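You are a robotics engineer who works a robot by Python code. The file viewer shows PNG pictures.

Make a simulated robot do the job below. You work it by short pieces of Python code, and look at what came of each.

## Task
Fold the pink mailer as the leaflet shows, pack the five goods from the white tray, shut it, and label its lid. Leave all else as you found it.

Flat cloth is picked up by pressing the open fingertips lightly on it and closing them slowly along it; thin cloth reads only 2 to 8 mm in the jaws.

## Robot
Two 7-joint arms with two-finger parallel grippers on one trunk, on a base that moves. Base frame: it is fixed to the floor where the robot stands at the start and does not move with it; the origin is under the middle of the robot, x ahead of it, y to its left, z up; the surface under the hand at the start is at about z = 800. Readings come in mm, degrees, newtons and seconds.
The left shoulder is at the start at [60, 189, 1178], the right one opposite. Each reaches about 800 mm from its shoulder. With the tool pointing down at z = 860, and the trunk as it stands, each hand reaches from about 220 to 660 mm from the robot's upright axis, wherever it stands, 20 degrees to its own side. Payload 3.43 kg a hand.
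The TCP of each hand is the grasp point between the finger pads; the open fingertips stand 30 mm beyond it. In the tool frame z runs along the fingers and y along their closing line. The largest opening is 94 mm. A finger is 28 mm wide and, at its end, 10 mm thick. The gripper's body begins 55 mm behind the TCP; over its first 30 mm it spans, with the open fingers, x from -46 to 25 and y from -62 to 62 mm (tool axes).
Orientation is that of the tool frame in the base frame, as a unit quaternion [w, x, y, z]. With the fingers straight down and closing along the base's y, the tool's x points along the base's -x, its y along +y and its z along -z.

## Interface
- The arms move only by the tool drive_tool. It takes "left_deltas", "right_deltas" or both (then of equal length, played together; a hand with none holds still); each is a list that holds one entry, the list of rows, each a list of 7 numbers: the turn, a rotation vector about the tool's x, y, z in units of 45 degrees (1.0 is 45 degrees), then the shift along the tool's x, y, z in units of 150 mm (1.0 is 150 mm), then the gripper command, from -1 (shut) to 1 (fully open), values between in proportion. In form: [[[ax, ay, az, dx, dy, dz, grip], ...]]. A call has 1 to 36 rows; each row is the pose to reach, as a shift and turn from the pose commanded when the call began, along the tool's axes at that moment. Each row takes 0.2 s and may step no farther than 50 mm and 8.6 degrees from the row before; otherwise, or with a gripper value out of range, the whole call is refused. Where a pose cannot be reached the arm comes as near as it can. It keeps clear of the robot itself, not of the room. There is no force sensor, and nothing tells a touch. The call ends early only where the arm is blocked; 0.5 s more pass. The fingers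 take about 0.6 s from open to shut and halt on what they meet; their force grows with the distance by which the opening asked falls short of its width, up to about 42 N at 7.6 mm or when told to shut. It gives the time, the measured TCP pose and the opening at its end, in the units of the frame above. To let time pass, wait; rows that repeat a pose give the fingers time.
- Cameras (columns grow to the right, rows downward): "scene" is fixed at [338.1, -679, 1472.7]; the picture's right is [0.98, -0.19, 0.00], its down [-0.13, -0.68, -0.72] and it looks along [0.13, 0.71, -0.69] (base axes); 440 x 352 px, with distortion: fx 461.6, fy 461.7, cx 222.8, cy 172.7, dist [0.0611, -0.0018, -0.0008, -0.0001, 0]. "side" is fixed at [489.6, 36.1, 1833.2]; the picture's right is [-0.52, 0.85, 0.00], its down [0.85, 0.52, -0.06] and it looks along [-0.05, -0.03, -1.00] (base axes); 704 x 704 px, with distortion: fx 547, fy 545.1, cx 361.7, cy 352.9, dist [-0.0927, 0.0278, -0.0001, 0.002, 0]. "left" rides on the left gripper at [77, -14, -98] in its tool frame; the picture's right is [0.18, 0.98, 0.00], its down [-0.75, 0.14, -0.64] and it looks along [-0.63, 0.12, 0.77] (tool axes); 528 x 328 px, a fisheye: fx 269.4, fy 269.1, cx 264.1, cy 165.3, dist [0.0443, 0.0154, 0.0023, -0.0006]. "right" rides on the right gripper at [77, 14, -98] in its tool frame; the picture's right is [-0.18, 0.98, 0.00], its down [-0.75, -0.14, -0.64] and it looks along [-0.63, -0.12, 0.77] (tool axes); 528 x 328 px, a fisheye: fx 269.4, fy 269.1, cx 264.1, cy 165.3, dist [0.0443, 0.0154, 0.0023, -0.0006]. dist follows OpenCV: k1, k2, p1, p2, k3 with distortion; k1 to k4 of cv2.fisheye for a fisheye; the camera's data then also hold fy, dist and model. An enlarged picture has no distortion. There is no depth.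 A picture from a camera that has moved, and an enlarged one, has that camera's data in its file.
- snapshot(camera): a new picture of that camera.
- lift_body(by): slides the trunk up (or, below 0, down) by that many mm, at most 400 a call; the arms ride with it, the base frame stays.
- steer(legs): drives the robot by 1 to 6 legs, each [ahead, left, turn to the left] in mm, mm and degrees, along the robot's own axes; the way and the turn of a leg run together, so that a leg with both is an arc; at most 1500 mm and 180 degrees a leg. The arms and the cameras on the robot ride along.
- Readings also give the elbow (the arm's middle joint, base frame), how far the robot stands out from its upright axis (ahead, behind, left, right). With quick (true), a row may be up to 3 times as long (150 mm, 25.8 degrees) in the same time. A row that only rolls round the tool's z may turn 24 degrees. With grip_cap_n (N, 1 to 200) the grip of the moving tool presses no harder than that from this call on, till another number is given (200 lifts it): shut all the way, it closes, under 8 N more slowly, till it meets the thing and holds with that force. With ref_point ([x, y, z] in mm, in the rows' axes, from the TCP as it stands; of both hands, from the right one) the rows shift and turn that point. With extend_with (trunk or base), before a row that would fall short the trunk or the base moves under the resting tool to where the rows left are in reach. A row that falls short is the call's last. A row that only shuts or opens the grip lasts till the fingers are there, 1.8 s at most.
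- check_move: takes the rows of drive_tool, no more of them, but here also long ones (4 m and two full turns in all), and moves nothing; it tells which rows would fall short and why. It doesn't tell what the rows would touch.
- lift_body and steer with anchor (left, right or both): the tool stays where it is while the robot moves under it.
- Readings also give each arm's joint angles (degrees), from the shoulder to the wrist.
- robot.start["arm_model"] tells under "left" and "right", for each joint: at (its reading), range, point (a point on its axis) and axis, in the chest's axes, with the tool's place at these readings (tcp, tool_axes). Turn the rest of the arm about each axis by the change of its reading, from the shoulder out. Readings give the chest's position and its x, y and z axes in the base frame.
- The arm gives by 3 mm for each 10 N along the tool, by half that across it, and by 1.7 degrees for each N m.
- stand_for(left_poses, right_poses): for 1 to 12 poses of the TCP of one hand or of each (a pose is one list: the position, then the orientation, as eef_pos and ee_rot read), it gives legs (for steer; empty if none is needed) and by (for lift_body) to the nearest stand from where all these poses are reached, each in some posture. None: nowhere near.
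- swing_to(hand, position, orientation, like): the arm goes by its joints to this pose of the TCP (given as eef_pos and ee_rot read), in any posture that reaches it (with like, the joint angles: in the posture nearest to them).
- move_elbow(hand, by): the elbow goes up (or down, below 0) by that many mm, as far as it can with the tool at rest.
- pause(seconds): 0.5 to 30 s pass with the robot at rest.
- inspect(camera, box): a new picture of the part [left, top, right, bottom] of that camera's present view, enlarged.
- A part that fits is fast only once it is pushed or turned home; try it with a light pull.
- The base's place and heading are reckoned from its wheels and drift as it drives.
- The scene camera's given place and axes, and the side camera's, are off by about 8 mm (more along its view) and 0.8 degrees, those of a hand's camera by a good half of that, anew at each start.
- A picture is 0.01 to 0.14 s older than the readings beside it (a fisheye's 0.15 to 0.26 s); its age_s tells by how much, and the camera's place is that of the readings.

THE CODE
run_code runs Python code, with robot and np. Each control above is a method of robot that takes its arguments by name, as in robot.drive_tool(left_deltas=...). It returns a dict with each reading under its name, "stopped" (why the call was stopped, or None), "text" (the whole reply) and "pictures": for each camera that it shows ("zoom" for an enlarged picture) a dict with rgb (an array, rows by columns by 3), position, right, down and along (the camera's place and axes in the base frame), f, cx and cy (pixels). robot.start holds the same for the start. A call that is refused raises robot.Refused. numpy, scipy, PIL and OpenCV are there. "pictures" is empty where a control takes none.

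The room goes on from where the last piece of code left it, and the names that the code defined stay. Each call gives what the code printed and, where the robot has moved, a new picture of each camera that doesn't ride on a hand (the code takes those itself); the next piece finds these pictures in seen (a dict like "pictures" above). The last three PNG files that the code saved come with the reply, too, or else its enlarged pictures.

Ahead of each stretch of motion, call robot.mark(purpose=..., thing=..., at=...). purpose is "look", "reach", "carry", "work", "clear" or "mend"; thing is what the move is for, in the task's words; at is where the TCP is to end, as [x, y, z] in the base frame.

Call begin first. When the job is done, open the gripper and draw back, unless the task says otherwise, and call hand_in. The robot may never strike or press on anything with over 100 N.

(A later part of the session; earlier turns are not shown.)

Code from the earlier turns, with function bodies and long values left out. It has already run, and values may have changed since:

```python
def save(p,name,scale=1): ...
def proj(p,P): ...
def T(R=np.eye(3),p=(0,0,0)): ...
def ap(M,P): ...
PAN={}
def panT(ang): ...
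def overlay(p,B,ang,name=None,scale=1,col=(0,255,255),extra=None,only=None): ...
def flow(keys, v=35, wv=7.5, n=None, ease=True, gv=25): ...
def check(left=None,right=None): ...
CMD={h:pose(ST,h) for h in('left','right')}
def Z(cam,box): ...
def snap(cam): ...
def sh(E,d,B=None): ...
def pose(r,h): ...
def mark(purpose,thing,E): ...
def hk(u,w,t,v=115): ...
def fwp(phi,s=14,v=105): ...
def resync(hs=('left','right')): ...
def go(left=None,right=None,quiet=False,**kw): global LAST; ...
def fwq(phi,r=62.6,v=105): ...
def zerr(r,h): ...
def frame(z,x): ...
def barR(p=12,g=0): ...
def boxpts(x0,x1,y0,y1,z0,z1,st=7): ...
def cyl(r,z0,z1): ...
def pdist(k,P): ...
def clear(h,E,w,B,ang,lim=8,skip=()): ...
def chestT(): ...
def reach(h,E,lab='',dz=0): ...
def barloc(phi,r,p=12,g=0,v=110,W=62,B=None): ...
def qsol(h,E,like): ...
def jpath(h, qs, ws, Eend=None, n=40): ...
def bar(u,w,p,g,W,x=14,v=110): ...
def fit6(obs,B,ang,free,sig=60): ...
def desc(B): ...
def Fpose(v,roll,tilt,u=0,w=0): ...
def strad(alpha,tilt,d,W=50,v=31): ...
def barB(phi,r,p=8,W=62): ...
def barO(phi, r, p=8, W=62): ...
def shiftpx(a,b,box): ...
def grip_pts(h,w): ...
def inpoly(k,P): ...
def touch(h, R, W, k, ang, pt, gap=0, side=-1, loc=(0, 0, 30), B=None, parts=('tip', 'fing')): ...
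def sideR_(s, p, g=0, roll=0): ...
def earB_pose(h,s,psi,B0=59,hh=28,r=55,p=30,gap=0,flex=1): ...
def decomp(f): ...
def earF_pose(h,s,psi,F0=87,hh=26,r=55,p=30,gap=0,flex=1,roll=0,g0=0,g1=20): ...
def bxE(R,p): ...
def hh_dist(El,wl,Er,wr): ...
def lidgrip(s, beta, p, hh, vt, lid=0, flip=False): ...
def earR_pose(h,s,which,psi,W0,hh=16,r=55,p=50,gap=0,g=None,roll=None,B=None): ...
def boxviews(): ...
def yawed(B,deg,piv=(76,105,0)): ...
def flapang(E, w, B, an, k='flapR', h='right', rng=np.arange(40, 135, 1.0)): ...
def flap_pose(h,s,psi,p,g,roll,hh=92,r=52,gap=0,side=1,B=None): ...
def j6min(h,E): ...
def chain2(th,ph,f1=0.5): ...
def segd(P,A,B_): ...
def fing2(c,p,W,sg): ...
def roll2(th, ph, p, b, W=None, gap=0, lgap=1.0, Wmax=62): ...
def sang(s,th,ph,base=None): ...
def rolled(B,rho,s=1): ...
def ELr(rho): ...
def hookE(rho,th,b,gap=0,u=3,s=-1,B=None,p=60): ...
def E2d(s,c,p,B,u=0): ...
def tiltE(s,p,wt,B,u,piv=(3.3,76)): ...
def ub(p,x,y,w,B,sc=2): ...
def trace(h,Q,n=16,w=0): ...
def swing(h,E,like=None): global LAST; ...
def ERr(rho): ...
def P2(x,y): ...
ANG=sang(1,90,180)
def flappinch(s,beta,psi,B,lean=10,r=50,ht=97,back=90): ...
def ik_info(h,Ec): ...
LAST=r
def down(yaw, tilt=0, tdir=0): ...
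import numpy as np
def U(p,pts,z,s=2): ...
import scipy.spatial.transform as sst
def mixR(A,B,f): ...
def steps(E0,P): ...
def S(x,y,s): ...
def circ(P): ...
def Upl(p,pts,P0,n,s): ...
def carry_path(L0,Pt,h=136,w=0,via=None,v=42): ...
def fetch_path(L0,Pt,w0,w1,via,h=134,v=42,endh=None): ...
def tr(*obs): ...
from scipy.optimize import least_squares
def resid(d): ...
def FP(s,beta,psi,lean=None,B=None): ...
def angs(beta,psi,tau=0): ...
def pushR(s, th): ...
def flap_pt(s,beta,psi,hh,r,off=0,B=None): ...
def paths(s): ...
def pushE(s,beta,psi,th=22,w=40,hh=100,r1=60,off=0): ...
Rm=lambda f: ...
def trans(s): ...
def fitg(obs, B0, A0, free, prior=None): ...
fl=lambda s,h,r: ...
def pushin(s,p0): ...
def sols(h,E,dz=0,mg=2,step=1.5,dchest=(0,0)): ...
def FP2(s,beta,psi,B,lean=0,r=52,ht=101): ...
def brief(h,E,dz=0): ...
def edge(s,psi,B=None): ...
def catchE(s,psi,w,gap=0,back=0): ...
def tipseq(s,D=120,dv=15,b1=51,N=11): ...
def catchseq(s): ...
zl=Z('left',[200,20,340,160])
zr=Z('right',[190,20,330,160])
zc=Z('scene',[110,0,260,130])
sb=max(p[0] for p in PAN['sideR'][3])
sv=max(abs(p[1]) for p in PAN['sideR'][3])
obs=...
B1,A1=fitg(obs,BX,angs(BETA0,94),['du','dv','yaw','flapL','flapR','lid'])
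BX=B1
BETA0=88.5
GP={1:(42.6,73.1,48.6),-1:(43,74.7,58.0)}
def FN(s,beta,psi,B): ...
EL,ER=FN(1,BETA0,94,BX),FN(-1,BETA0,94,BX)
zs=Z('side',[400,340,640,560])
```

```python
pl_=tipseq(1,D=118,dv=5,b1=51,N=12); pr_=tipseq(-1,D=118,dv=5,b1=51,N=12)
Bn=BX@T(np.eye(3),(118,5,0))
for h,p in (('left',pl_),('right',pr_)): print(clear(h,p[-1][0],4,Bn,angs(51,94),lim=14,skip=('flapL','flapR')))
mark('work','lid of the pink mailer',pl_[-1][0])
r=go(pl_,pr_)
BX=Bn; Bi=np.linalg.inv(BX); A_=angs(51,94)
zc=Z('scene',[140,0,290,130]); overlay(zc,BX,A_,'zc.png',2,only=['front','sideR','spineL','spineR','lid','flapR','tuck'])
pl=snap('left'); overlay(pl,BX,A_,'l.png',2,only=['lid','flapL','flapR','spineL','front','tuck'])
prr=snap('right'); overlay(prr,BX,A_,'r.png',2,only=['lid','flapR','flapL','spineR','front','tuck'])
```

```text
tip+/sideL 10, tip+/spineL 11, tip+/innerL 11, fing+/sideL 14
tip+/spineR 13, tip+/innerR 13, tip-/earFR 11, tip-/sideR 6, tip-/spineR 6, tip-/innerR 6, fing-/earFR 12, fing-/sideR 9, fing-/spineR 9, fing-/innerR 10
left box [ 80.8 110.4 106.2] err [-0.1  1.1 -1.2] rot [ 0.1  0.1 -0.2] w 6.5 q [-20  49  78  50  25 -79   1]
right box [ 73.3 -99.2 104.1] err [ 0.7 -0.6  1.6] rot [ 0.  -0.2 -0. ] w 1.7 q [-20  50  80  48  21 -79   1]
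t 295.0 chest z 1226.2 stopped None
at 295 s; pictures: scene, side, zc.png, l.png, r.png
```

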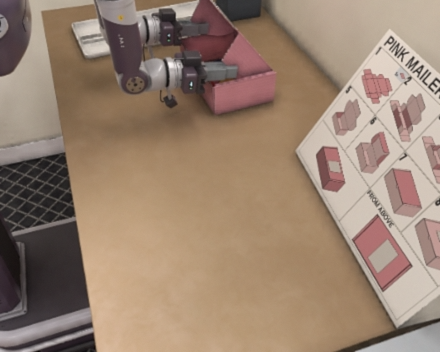

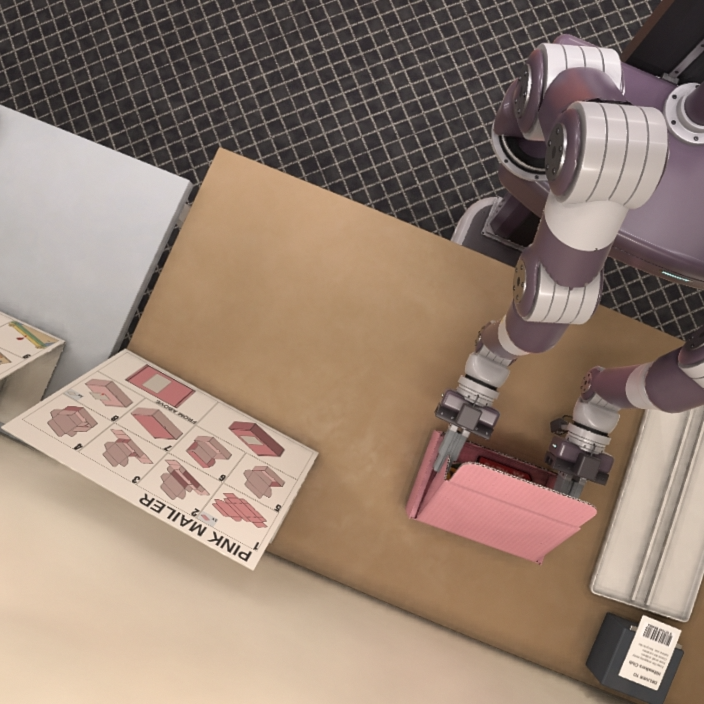

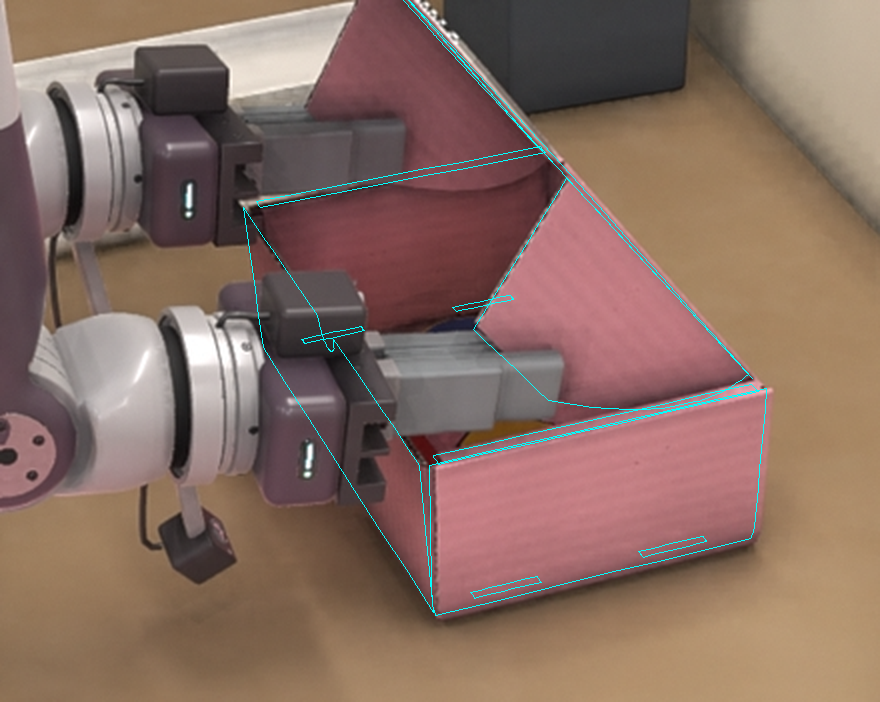

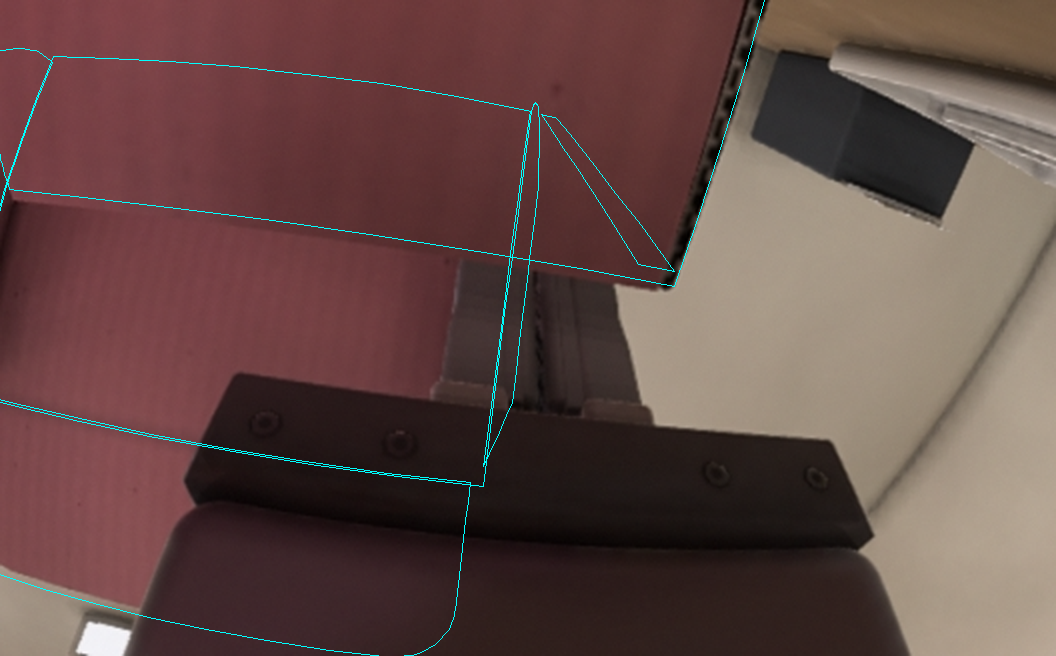

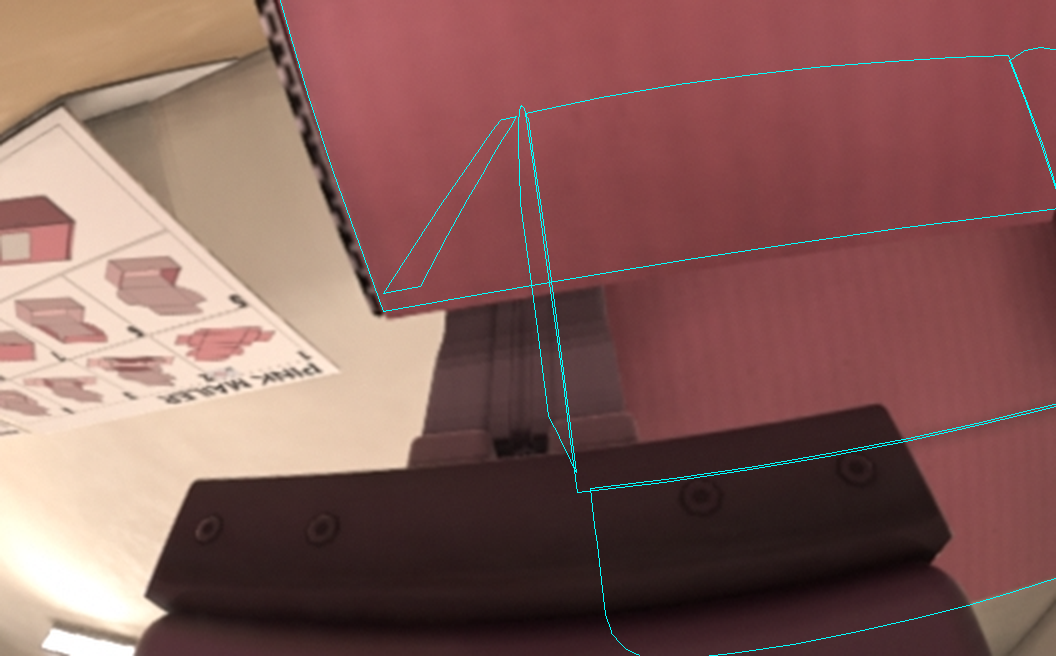

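```python
ANG.update(lid=39,flapL=94,flapR=89,tuck=0)
def wrapE(beta,tau,r=50,phi=42,d=70,v=-8,gap=0,B=None):
    B=BX if B is None else B
    b,t,p=np.radians([beta,tau,phi])
    f=np.array([np.sin(p),0,-np.cos(p)]); n=np.array([np.cos(p),0,np.sin(p)])
    H=np.array([76.17-149.08*np.cos(b),v,76.67+149.08*np.sin(b)])
    dirn=np.array([-np.cos(b-t),0,np.sin(b-t)]); Nn=np.array([np.sin(b-t),0,np.cos(b-t)])
    lift=max(0,10*np.dot(n,Nn))
    Pp=H+dirn*r+Nn*(1.15+gap+lift)
    return B@T(frame(f,(0,-1,0)),Pp+n*d/2-30*f)
for tau in (0,30,60,90,108):
    E=wrapE(51,tau); print(tau,np.round(ap(Bi,E[:3,3])),brief('right',E),clear('right',E,70,BX,angs(51,90,tau),lim=14),hh_dist(CMD['left'],6,E,70))
R0=CMD['right']; Et=wrapE(51,0,gap=10)
Rm=lambda f: mixR(R0[:3,:3],Et[:3,:3],f)
print(np.round(ap(Bi,R0[:3,3])),np.round(ap(Bi,Et[:3,3])))
ks=[(R0,22),(sh(R0,(-32,-2,6)),24),(T(Rm(0.12),ap(BX,(-112,-100,150))),34),(T(Rm(0.5),ap(BX,(-130,-62,235))),50),(T(Rm(0.85),ap(BX,(-95,-22,310))),66),(sh(Et,(2,0,10)),70),(Et,70)]
pr_=[(R0,22)]+flow(ks,v=30,wv=8)
print(len(pr_),steps(R0,pr_))
for E,w in pr_: print(np.round(ap(Bi,E[:3,3])),round(w),brief('right',E),clear('right',E,w,BX,ANG,lim=14),hh_dist(CMD['left'],6,E,w)[0])
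check(None,pr_+[(wrapE(51,t),70) for t in (0,20,40,60,80,100,108)])
```

```text
0 [-35.  -8. 284.] p36[61 -20 -128]>p48[95 -17 -165] tip+/tuck -1, fing+/tuck 8 (np.float64(109.1), 'rail', 'tip+')
30 [-55.  -8. 266.] p30[51 -24 -116]>p49[100 -19 -169] tip+/tuck 0 (np.float64(88.5), 'rail', 'tip+')
60 [-62.  -8. 237.] p24[43 -28 -107]>p49[100 -19 -169] tip+/tuck 0 (np.float64(66.3), 'rail', 'tip+')
90 [-52.  -8. 208.] p22[40 -29 -104]>p48[96 -18 -165] tip+/tuck 0 (np.float64(55.6), 'rail', 'tip+')
108 [-40.  -8. 197.] p22[38 -29 -104]>p48[95 -18 -165] tip+/tuck 0 (np.float64(54.6), 'rail', 'fing+')
[ -45. -104.  103.] [-27.  -8. 290.]
17 [(0.0, 0.0), (19.0, 0.0), (27.0, 3.3), (32.0, 6.6), (23.0, 7.4), (20.0, 7.9), (20.0, 7.9), (20.0, 7.9), (19.0, 7.9), (21.0, 7.9), (25.0, 7.9), (24.0, 7.9), (19.0, 7.9), (18.0, 7.2), (38.0, 6.2), (26.0, 6.2), (11.0, 0.3)]
[ -45. -104.  103.] 22 p-9[20 -97 8]>p16[21 -73 0] fing+/flapR 14, tip-/earFR 11, tip-/sideR 5, tip-/spineR 6, tip-/innerR 6, tip-/flapR 4, fing-/earFR 12, fing-/sideR 9, fing-/spineR 9, fing-/innerR 10, fing-/flapR 2 82.7
[ -64. -106.  105.] 23 p-13[21 -101 10]>p12[21 -77 0] tip+/flapR 13, tip-/earFR 11, tip-/sideR 7, tip-/spineR 8, tip-/innerR 9, tip-/flapR 8, fing-/sideR 11, fing-/spineR 12, fing-/innerR 12, fing-/flapR 14 85.7
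[ -89. -104.  116.] 27 p-19[22 -106 9]>p6[21 -82 0] tip-/flapR 9 88.1
[-108. -101.  142.] 32 p-22[20 -107 4]>p3[20 -83 -4]  97.9
[-117.  -98.  163.] 36 p-24[18 -106 -2]>p3[17 -80 -10]  102.9
[-124.  -92.  181.] 40 p-24[15 -103 -10]>p4[15 -76 -17]  105.5
[-128.  -83.  198.] 43 p-22[14 -99 -17]>p7[15 -70 -25]  106.0
[-130.  -73.  215.] 46 p-18[14 -91 -25]>p13[16 -61 -33]  101.2
[-130.  -63.  232.] 49 p-12[14 -82 -33]>p19[18 -51 -42]  98.9
[-127.  -55.  251.] 53 p-4[15 -71 -41]>p22[20 -45 -51]  101.8
[-122.  -46.  274.] 57 p6[17 -57 -52]>p27[24 -38 -62]  110.3
[-113.  -36.  294.] 60 p15[22 -45 -63]>p33[32 -29 -77]  120.3
[-102.  -27.  307.] 64 p22[28 -35 -77]>p40[49 -21 -101]  125.9
[-87. -19. 310.] 67 p28[38 -28 -93]>p46[74 -17 -132]  124.2
[-50. -11. 307.] 68 p34[50 -22 -112]>p52[101 -17 -166] tip+/tuck 5 124.4
[-25.  -8. 301.] 70 p39[67 -18 -135]>p49[99 -17 -169]  126.5
[-27.  -8. 290.] 70 p37[63 -19 -132]>p48[95 -17 -165] tip+/tuck 9, fing+/tuck 9 117.1
24 rows: every row is in reach
at 295 s; pictures: scene, side
```

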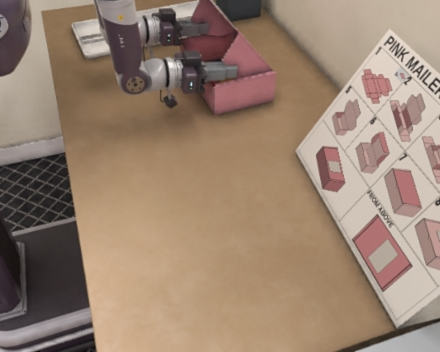

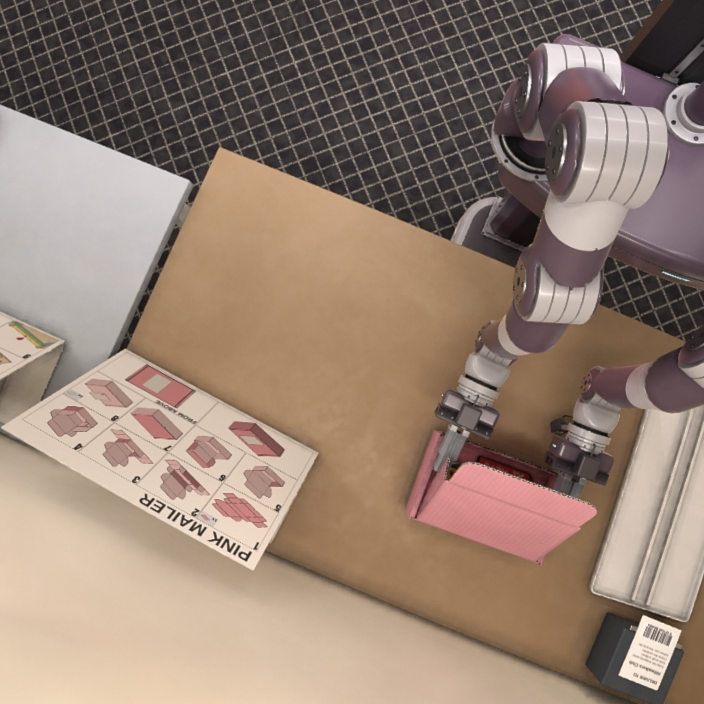

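```python
PHI=50
Et=wrapE(51,0,gap=14,phi=PHI)
Rm=lambda f: mixR(R0[:3,:3],Et[:3,:3],f)
print(np.round(ap(Bi,Et[:3,3])),brief('right',Et))
ks=[(R0,22),(sh(R0,(-32,-3,5)),24),(T(Rm(0.12),ap(BX,(-112,-103,146))),32),(T(Rm(0.5),ap(BX,(-128,-62,235))),50),(T(Rm(0.86),ap(BX,(-92,-22,312))),66),(sh(Et,(-14,0,14)),70),(Et,70)]
pr_=[(R0,22)]+flow(ks,v=30,wv=7.9)
print(len(pr_),steps(R0,pr_))
for E,w in pr_[2:]: print(np.round(ap(Bi,E[:3,3])),round(w),clear('right',E,w,BX,ANG,lim=14))
check(None,pr_+[(wrapE(51,t,phi=PHI),70) for t in (0,20,40,60,80,100,108)])
```

```text
[-30.  -8. 293.] p31[45 -30 -112]>p57[97 -21 -169]
17 [(0.0, 0.0), (18.0, 0.0), (27.0, 3.0), (32.0, 6.5), (23.0, 7.2), (21.0, 7.6), (21.0, 7.6), (21.0, 7.6), (20.0, 7.6), (21.0, 7.6), (24.0, 7.6), (24.0, 7.6), (20.0, 7.6), (16.0, 7.6), (28.0, 7.6), (27.0, 5.4), (13.0, 0.0)]
[ -88. -106.  114.] 26 tip-/flapR 10
[-108. -104.  138.] 31 
[-117. -101.  159.] 34 
[-123.  -94.  178.] 38 
[-127.  -85.  196.] 42 
[-128.  -74.  213.] 45 
[-128.  -64.  231.] 49 
[-126.  -56.  250.] 53 
[-121.  -47.  271.] 56 
[-113.  -39.  292.] 59 
[-103.  -30.  307.] 63 
[-91. -21. 312.] 66 
[-64. -12. 310.] 68 tip+/tuck 10
[-38.  -8. 303.] 70 tip+/tuck 12
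[-30.  -8. 293.] 70 tip+/tuck 10, fing+/tuck 6
24 rows: every row is in reach
at 295 s; pictures: scene, side
```

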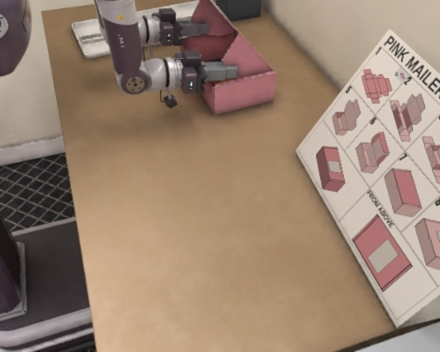

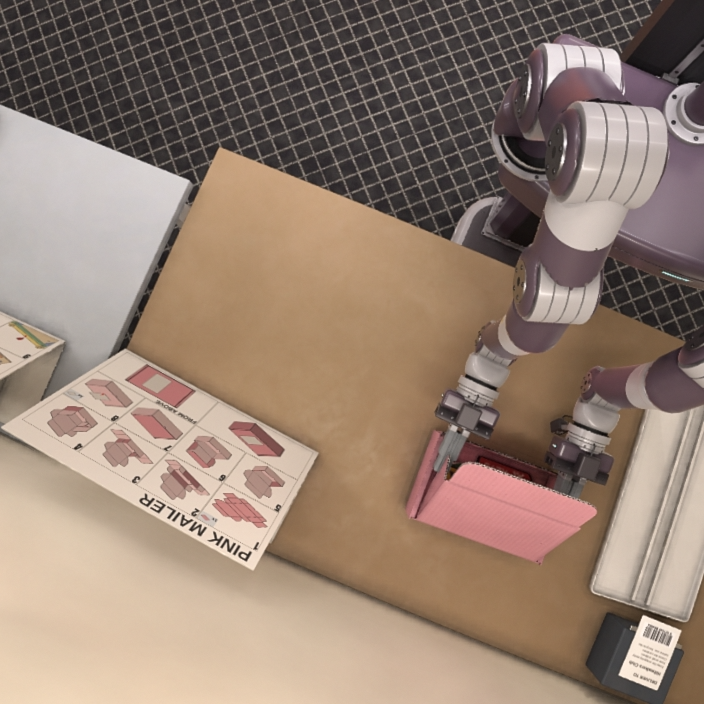

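```python
mark('clear','right dust flap',R0)
r=go(None,[(R0,24)],quiet=True)
zc0=Z('scene',[140,0,290,130]); overlay(zc0,BX,ANG,'zc0.png',2,only=['front','sideR','spineL','spineR','lid','flapR','tuck'])
mark('reach','tuck flap of the pink mailer',Et)
r=go(None,pr_[1:])
zc=Z('scene',[140,0,290,130]); overlay(zc,BX,ANG,'zc.png',2,only=['front','sideR','spineL','spineR','lid','flapR','tuck'])
prr=snap('right'); overlay(prr,BX,ANG,'r.png',2,only=['lid','flapR','spineR','tuck'])
```

```text
left box [-37.6 105.6 106.1] err [-0.4  1.3 -1.3] rot [ 0.1  0.2 -0.3] w 6.5 q [-20  48  78  50  25 -79   1]
right box [-30.6  -7.6 294.7] err [-0.4  0.4  1.5] rot [0.  0.1 0. ] w 69.5 q [ -30   18   35   98   53  -27 -121]
t 299.5 chest z 1226.2 stopped None
at 299 s; pictures: scene, side, zc0.png, zc.png, r.png
```

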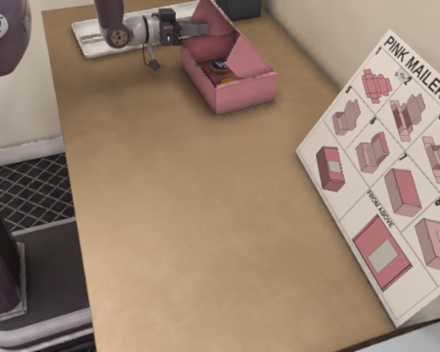

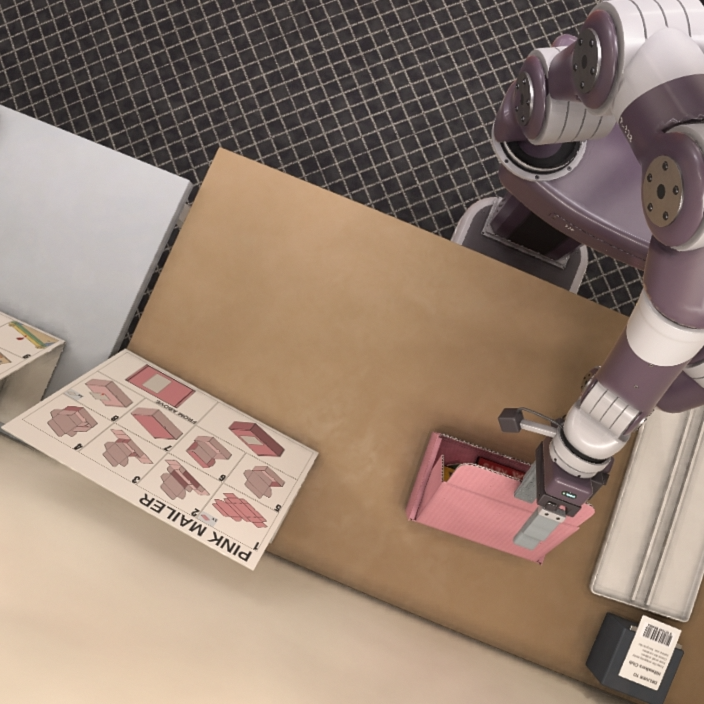

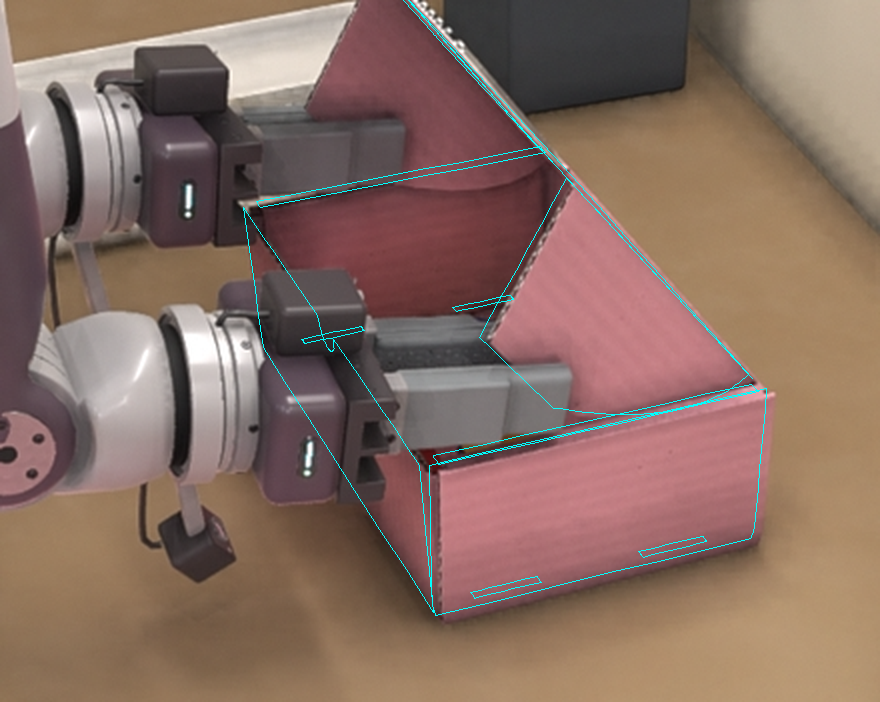

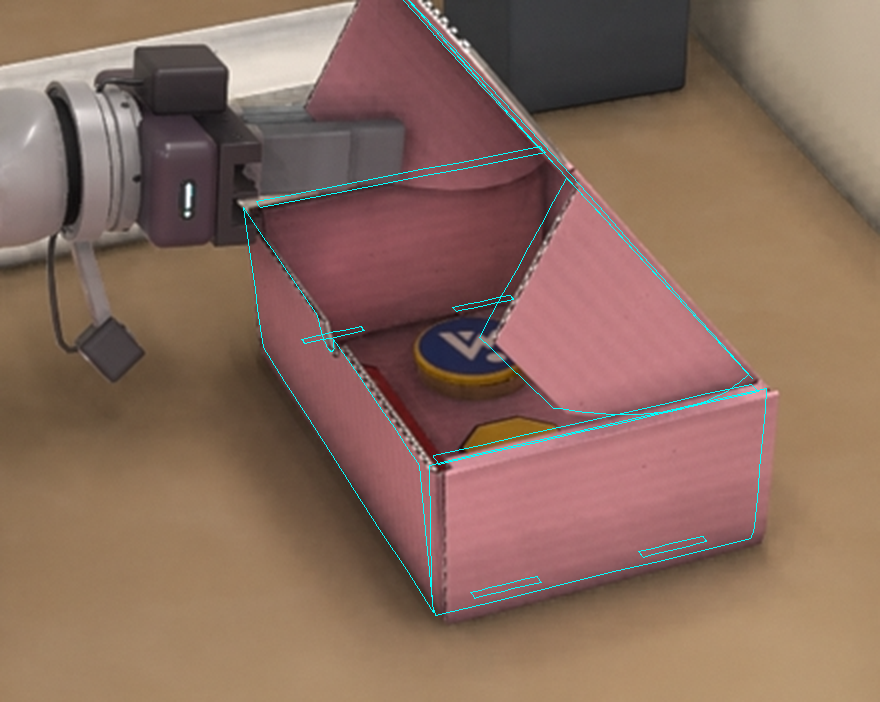

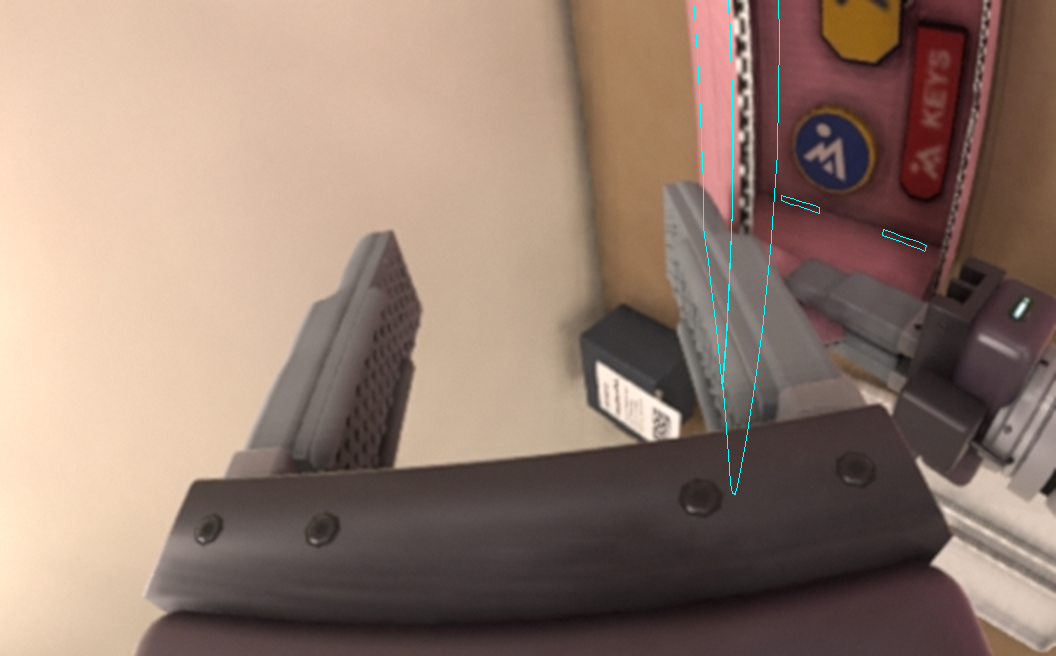

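```python
def yawB(B,deg,piv):
    P_=T(np.eye(3),piv); return B@P_@T(sst.Rotation.from_euler('z',deg,degrees=True).as_matrix(),(0,0,0))@np.linalg.inv(P_)
BX=yawB(BX,1.2,(0,109,0)); Bi=np.linalg.inv(BX); BT=51.6
taus=[0,8,18,29,40,51,62,73,84,94,102,107]
pr_=[(wrapE(BT,t,phi=PHI,gap=5 if t==0 else 0),70) for t in taus]
print(steps(CMD['right'],pr_)); print(clear('left',pose(LAST,'left'),6,BX,angs(BT,93,107),lim=14,skip=('flapL',)))
mark('work','tuck flap of the pink mailer',pr_[-1][0])
r=go(None,pr_)
A_=dict(angs(BT,93,107),flapR=89)
zc=Z('scene',[140,0,290,130]); overlay(zc,BX,A_,'zc.png',2,only=['front','sideR','spineL','spineR','lid','flapR','tuck'])
prr=snap('right'); overlay(prr,BX,A_,'r.png',2,only=['lid','front','spineR','tuck'])
```

```text
[(5.0, 1.2), (12.0, 0.0), (9.0, 0.0), (10.0, 0.0), (11.0, 0.0), (11.0, 0.0), (11.0, 0.0), (11.0, 0.0), (11.0, 0.0), (10.0, 0.0), (8.0, 0.0), (4.0, 0.0)]
tip+/sideL 9, tip+/spineL 9, tip+/innerL 10, fing+/sideL 13, fing+/spineL 13, fing+/innerL 13, tip-/spineL 14, tip-/innerL 14, fing-/tuck 11
left box [-37.6 106.8 106.8] err [-0.3  1.8 -0.6] rot [ 0.   0.2 -0.3] w 6.5 q [-20  49  78  50  25 -79   1]
right box [-45.9  -6.9 200.5] err [0.4 1.1 1.4] rot [0.  0.1 0. ] w 69.3 q [ -30   26   46   90   37  -35 -104]
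t 302.2 chest z 1226.2 stopped None
at 302 s; pictures: scene, side, zc.png, r.png
```

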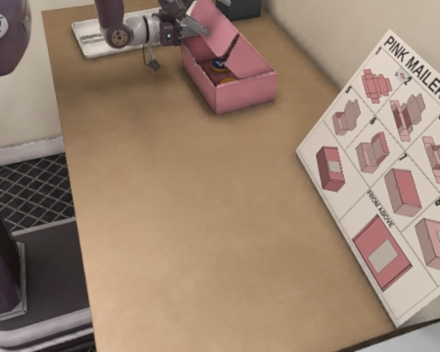

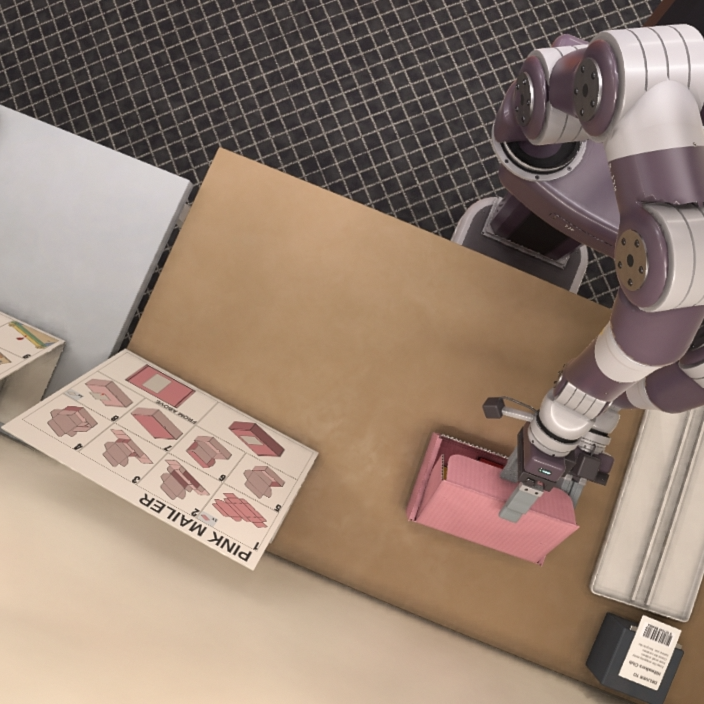

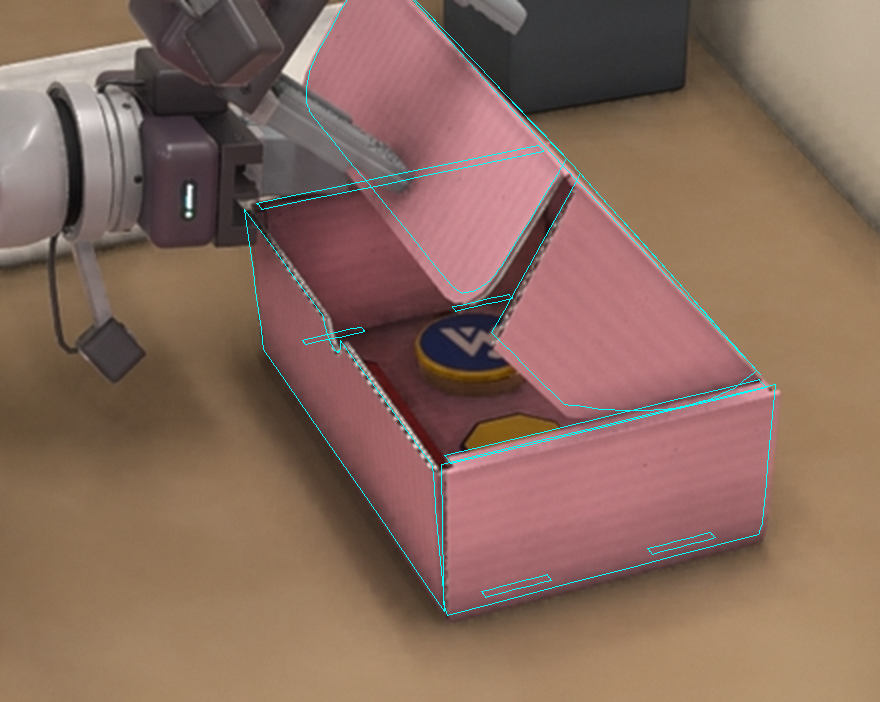

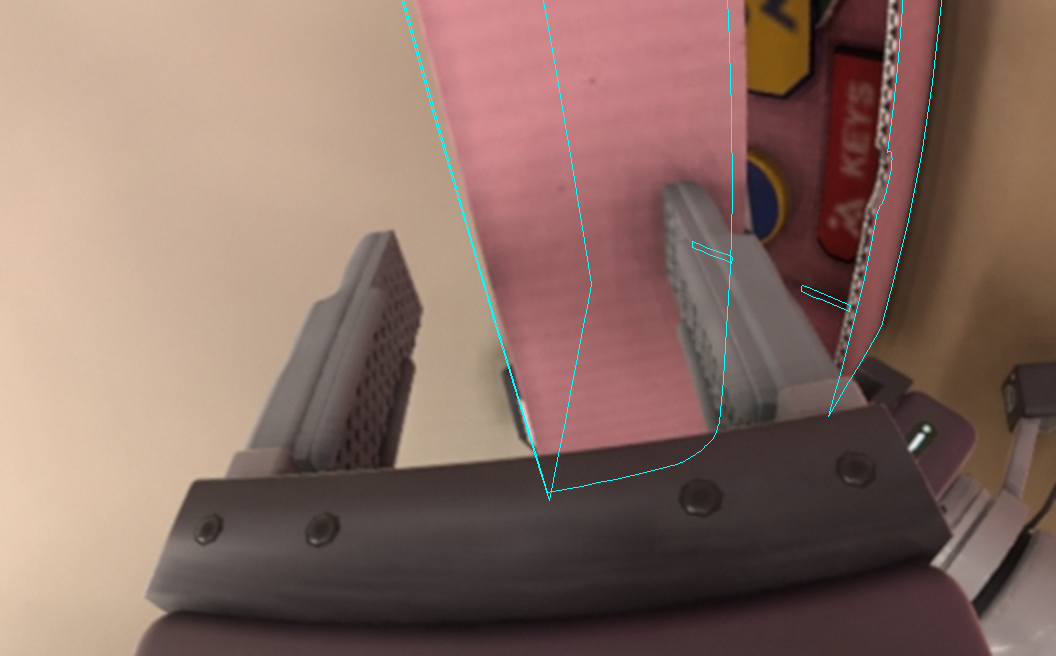

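```python
BT=50.6
def holdE(u=-8,vc=117,w0=79.5,d=56,pitch=18,yaw=-12,up=0):
    p,y=np.radians([pitch,yaw]); z=np.array([np.cos(p)*np.cos(y),np.cos(p)*np.sin(y),-np.sin(p)])
    R=frame(z,(0,0,-1)); ysg=-np.sign(R[1,1])
    C=np.array([14,ysg*(d/2+5),30])
    return BX@T(R,np.array([u,vc,w0+up])-R@C)
Eh=holdE(up=9)
print(np.round(ap(Bi,Eh[:3,3])),brief('left',Eh),clear('left',holdE(),56,BX,angs(40,89,80),lim=14))
for b,t in [(50,60),(45,80),(35,105),(22,105),(5,92)]: print(b,t,clear('left',holdE(),56,BX,angs(b,89,t),lim=12,skip=('sideL','spineL','innerL','earFL','earBL')))
L0=CMD['left']; Rm=lambda f: mixR(L0[:3,:3],Eh[:3,:3],f)
k1=T(Rm(0.1),L0[:3,3]+BX[:3,:3]@np.array([-30,1,2]))
k2=T(Rm(0.35),L0[:3,3]+BX[:3,:3]@np.array([-56,10,7]))
k3=sh(Eh,(-50,-4,1)); k4=sh(Eh,(-20,3,1))
pl_=[(L0,0)]*3+[(L0,22),(L0,22)]+flow([(L0,22),(k1,22),(k2,28),(k3,50),(k4,56),(Eh,56)],v=17,wv=5)
pr_=[(wrapE(BT,t,phi=PHI),70) for t in (99,85,71,61,57)]
A_=dict(angs(BT,89,57))
for E,w in pl_[5:]: print(np.round(ap(Bi,E[:3,3])),round(w),clear('left',E,w,BX,A_,lim=7))
check(pl_,pr_)
```

```text
[-25. 154. 111.] p-9[-8 -88 -2]>p16[-9 -63 1] tip-/earFL 12, tip-/sideL 1, tip-/spineL 2, tip-/innerL 2, tip-/flapL -0, fing-/earFL 13, fing-/sideL 10, fing-/spineL 10, fing-/innerL 10, fing-/flapL 1, rail/tuck 12
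50 60 tip-/flapL -0, fing-/flapL 0
45 80 tip-/flapL -0, fing-/flapL 0
35 105 tip-/flapL -0, fing-/tuck 12, fing-/flapL 1
22 105 tip-/lid 1, tip-/flapL 0, fing-/lid 3, fing-/flapL 1
5 92 tip-/lid 1, tip-/flapL 2, fing-/lid 3, fing-/flapL 3
[-47. 104. 108.] 22 tip+/flapL 4, fing+/flapL 3
[-64. 105. 109.] 22 tip+/flapL 5
[-82. 110. 112.] 25 
[-93. 116. 114.] 29 
[-87. 129. 113.] 38 
[-78. 147. 112.] 47 tip-/flapL 4
[-66. 155. 112.] 52 tip-/flapL 1
[-48. 157. 112.] 55 tip-/flapL 3, fing-/flapL 4
[-31. 156. 112.] 56 tip-/flapL 1, fing-/flapL 1
[-25. 154. 111.] 56 tip-/flapL -0, fing-/flapL 0
15 rows: every row is in reach
at 302 s; pictures: scene, side
```

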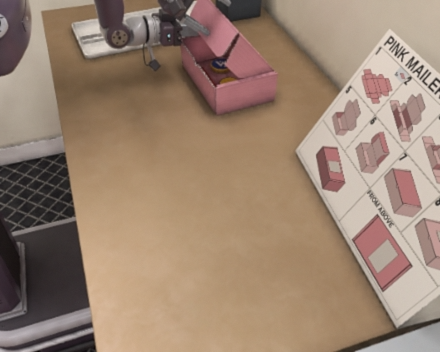

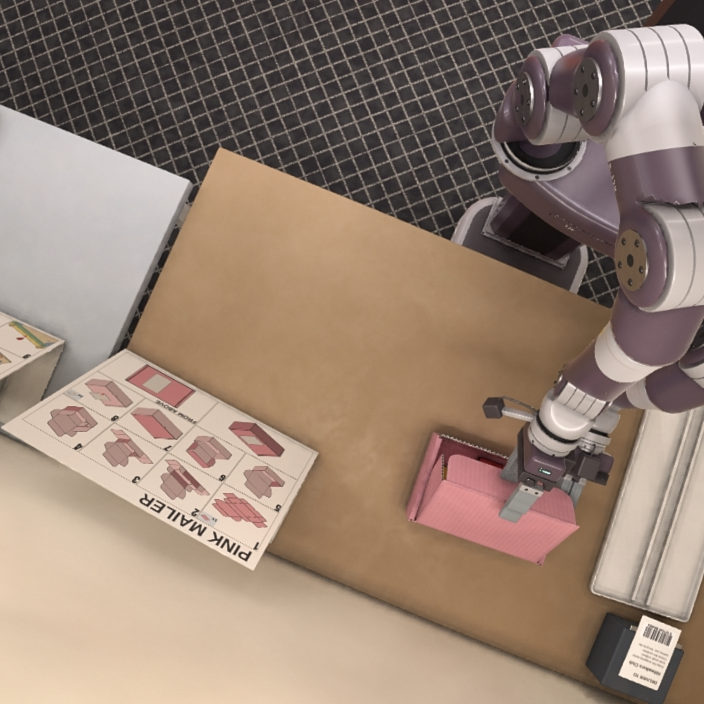

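```python
Eh=holdE(vc=125,up=9)
k2=T(Rm(0.35),L0[:3,3]+BX[:3,:3]@np.array([-58,10,7]))
k3=sh(Eh,(-54,-6,1)); k4=sh(Eh,(-22,2,1))
pl_=[(L0,0)]*3+[(L0,22),(L0,22)]+flow([(L0,22),(k1,22),(k2,28),(k3,46),(k4,56),(Eh,56)],v=18,wv=5)
for E,w in pl_[5:]: print(np.round(ap(Bi,E[:3,3])),round(w),clear('left',E,w,BX,A_,lim=7))
mark('reach','left wall of the pink mailer',holdE(vc=119))
r=go(pl_,pr_)
zc=Z('scene',[140,0,290,130]); overlay(zc,BX,A_,'zc.png',2,only=['front','sideR','spineL','spineR','lid','flapR','tuck'])
prr=snap('right'); overlay(prr,BX,A_,'r.png',2,only=['lid','front','spineR','tuck'])
pl=snap('left'); overlay(pl,BX,A_,'l.png',2,only=['lid','flapL','sideL','front','tuck'])
```

```text
[-48. 104. 108.] 22 tip+/flapL 4, fing+/flapL 3
[-66. 106. 109.] 22 tip+/flapL 6
[-86. 111. 112.] 25 
[-95. 116. 114.] 30 
[-89. 133. 113.] 37 
[-81. 153. 112.] 44 
[-69. 161. 112.] 50 
[-50. 164. 112.] 55 
[-32. 163. 112.] 56 
[-25. 162. 111.] 56 
left box [-25.9 162.2 111.3] err [-1.1 -0.1  0.2] rot [-0.1  0.1 -0.2] w 55.4 q [  2  40  76  61 -10 -70   0]
right box [-69.4  -8.5 241.7] err [ 0.1 -0.5  1.3] rot [0.  0.1 0. ] w 69.6 q [ -32   17   46   98   41  -34 -106]
t 306.4 chest z 1225.5 stopped None
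at 306 s; pictures: scene, side, zc.png, r.png, l.png
```

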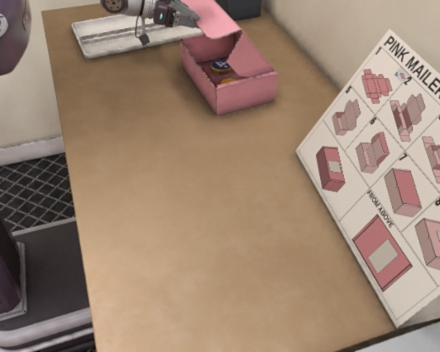

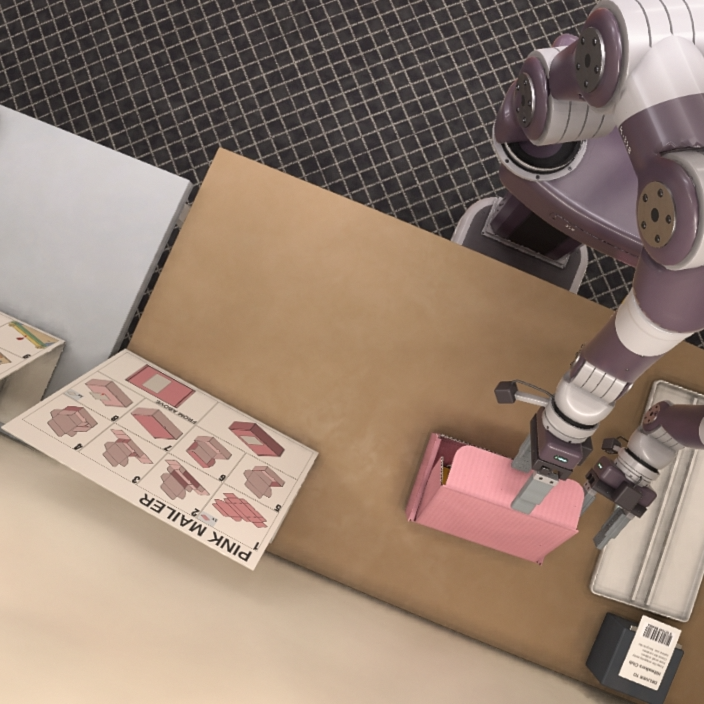

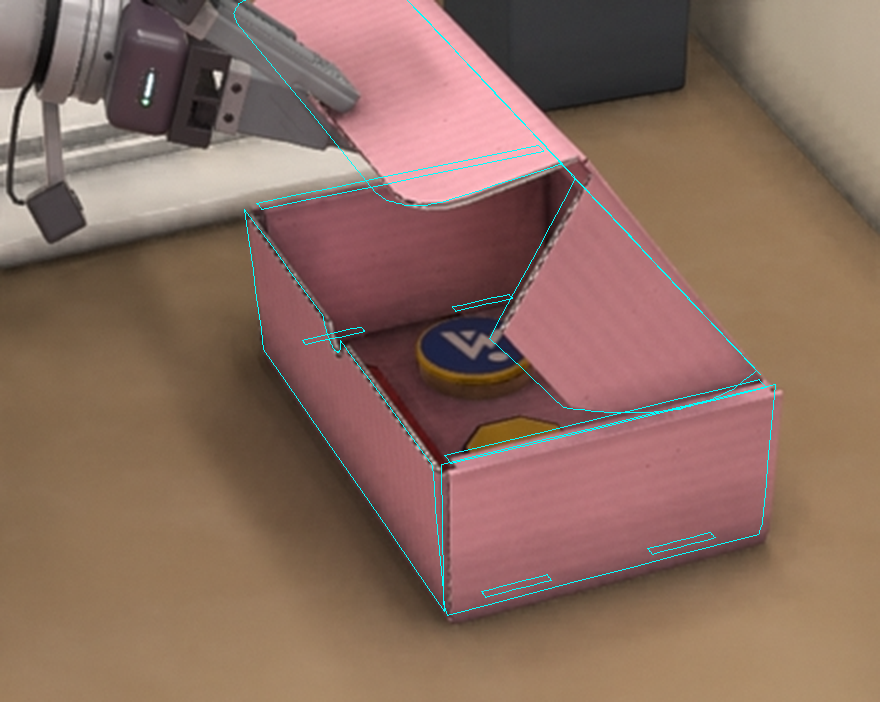

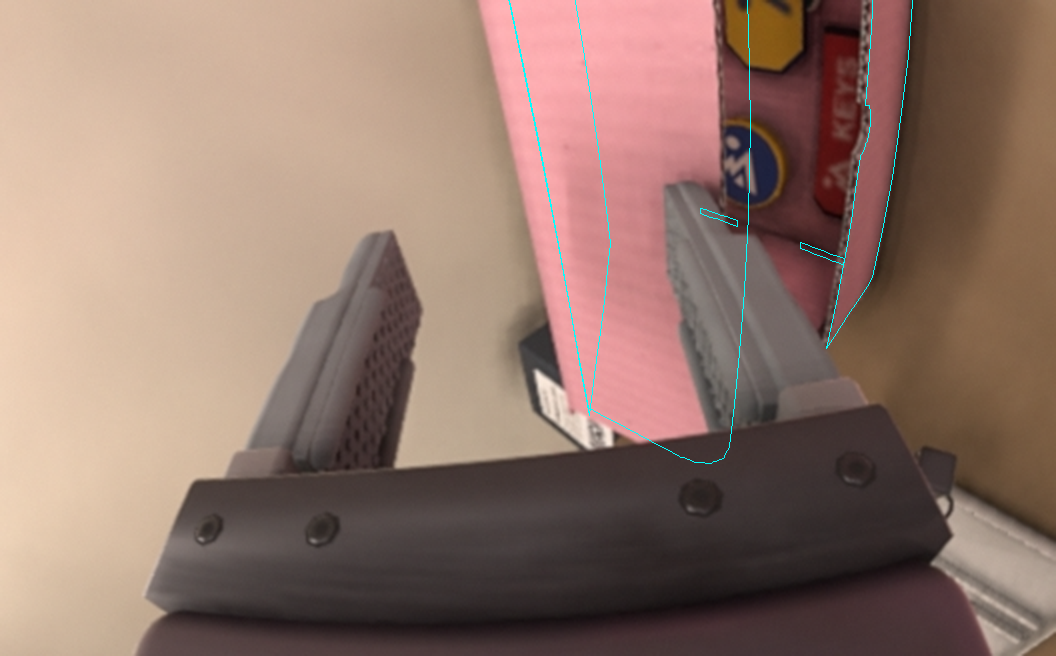

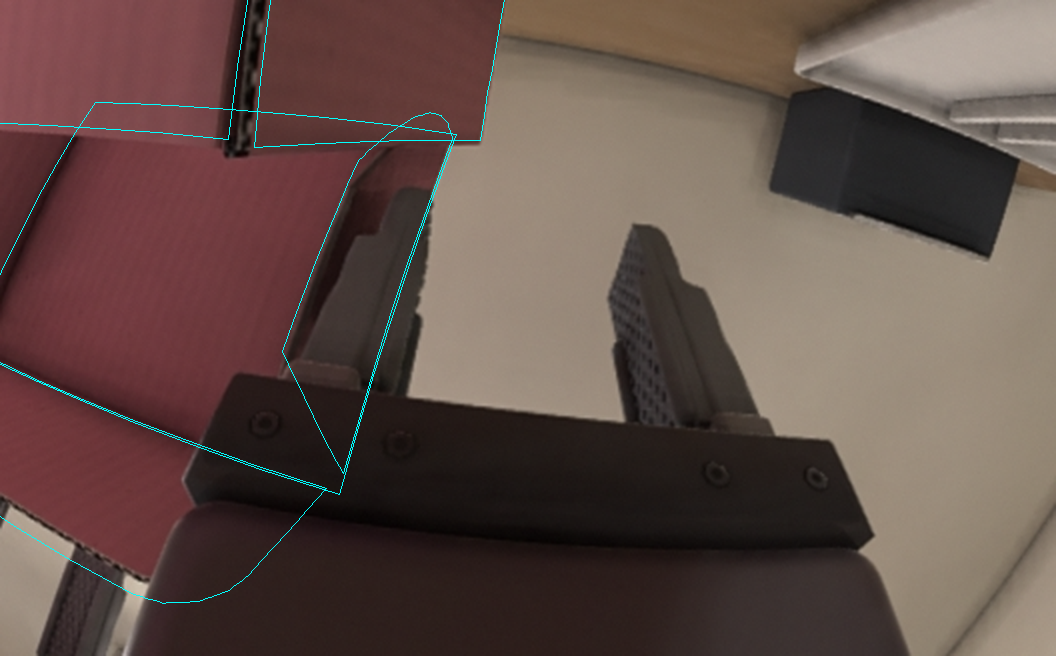

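```python
zs=Z('side',[390,400,630,600]); 
obs=[(zc,2,'flapR',fl(-1,118.7,68),(503,338)),(zc,2,'flapR',fl(-1,142.6,0),(585,178)),(zc,2,'front',(-152.84,-117.4,0),(441,468)),(zc,2,'front',(-152.84,117.4,0),(249,211)),(zc,2,'sideR',(sb,-sv,0),(780,392)),(zc,2,'sideR',(-sb,-sv,0),(450,472)),
(zc,2,'tuck',(351.2,-104.9,0),(465,203)),(zc,2,'tuck',(301.9,-104.9,0),(578,160)),
(pl,2,'sideL',(-sb,sv,0),(253,154)),(pl,2,'sideL',(sb,sv,0),(482,143)),(pl,2,'front',(-152.84,117.4,0),(237,156)),
(prr,2,'lid',(301.9,109.8,0),(570,410)),(prr,2,'tuck',(372.6,-20,0),(722,175))]
B1,A1=fitg(obs[:-1],BX,dict(angs(53,89,60)),['du','dv','yaw','lid','tuck','front'])
print({k:round(float(A1[k]),1) for k in ('lid','tuck','front')},np.round(B1[:3,3],1),np.degrees(np.arctan2(B1[1,0],B1[0,0])))
overlay(zs,B1,A1,'zs.png',1.5,only=['lid','tuck','flapR','spineR','front','back'])
overlay(prr,B1,A1,'r.png',2,only=['lid','front','spineR','tuck'])
zl=Z('left',[100,40,260,200]); overlay(zl,B1,A1,'zl.png',1.7,only=['lid','flapL','sideL','front','spineL'])
# wall top edge in the left hand's own reckoning
Mw=B1@panT(A1)['sideL']; pa,pb=ap(Mw,(-sb,sv,0)),ap(Mw,(sb,sv,0))
def resid(d):
    dd=B1[:3,:3]@d
    return np.concatenate([np.array(proj(pl,np.array([X+dd]))).ravel()-np.array(S(*a,2)) for a,X in (((253,154),pa),((482,143),pb))])
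o=least_squares(resid,[0,0,0]); print('wall seen by left minus model',np.round(o.x,1),np.round(o.fun,1))
```

```text
{'du': np.float64(2.7), 'dv': np.float64(-2.1), 'yaw': np.float64(0.1), 'lid': np.float64(1.3), 'tuck': np.float64(1.6), 'front': np.float64(-0.1)}
[[-1.0, -1.9], [2.1, -1.6], [-0.3, -0.7], [0.9, -0.1], [1.4, -3.1], [0.0, -2.6], [-1.0, 0.1], [-0.6, -0.3], [-0.0, -1.5], [-2.1, -1.5], [-1.7, -3.2], [4.2, -0.5]]
{'lid': 38.3, 'tuck': 61.6, 'front': 86.5} [547.1 329.1 801.5] 11.879608345338823
wall seen by left minus model [-4.4  3.3  0.9] [ 0.   0.  -0.  -0.1]
at 306 s; pictures: zs.png, r.png, zl.png
```

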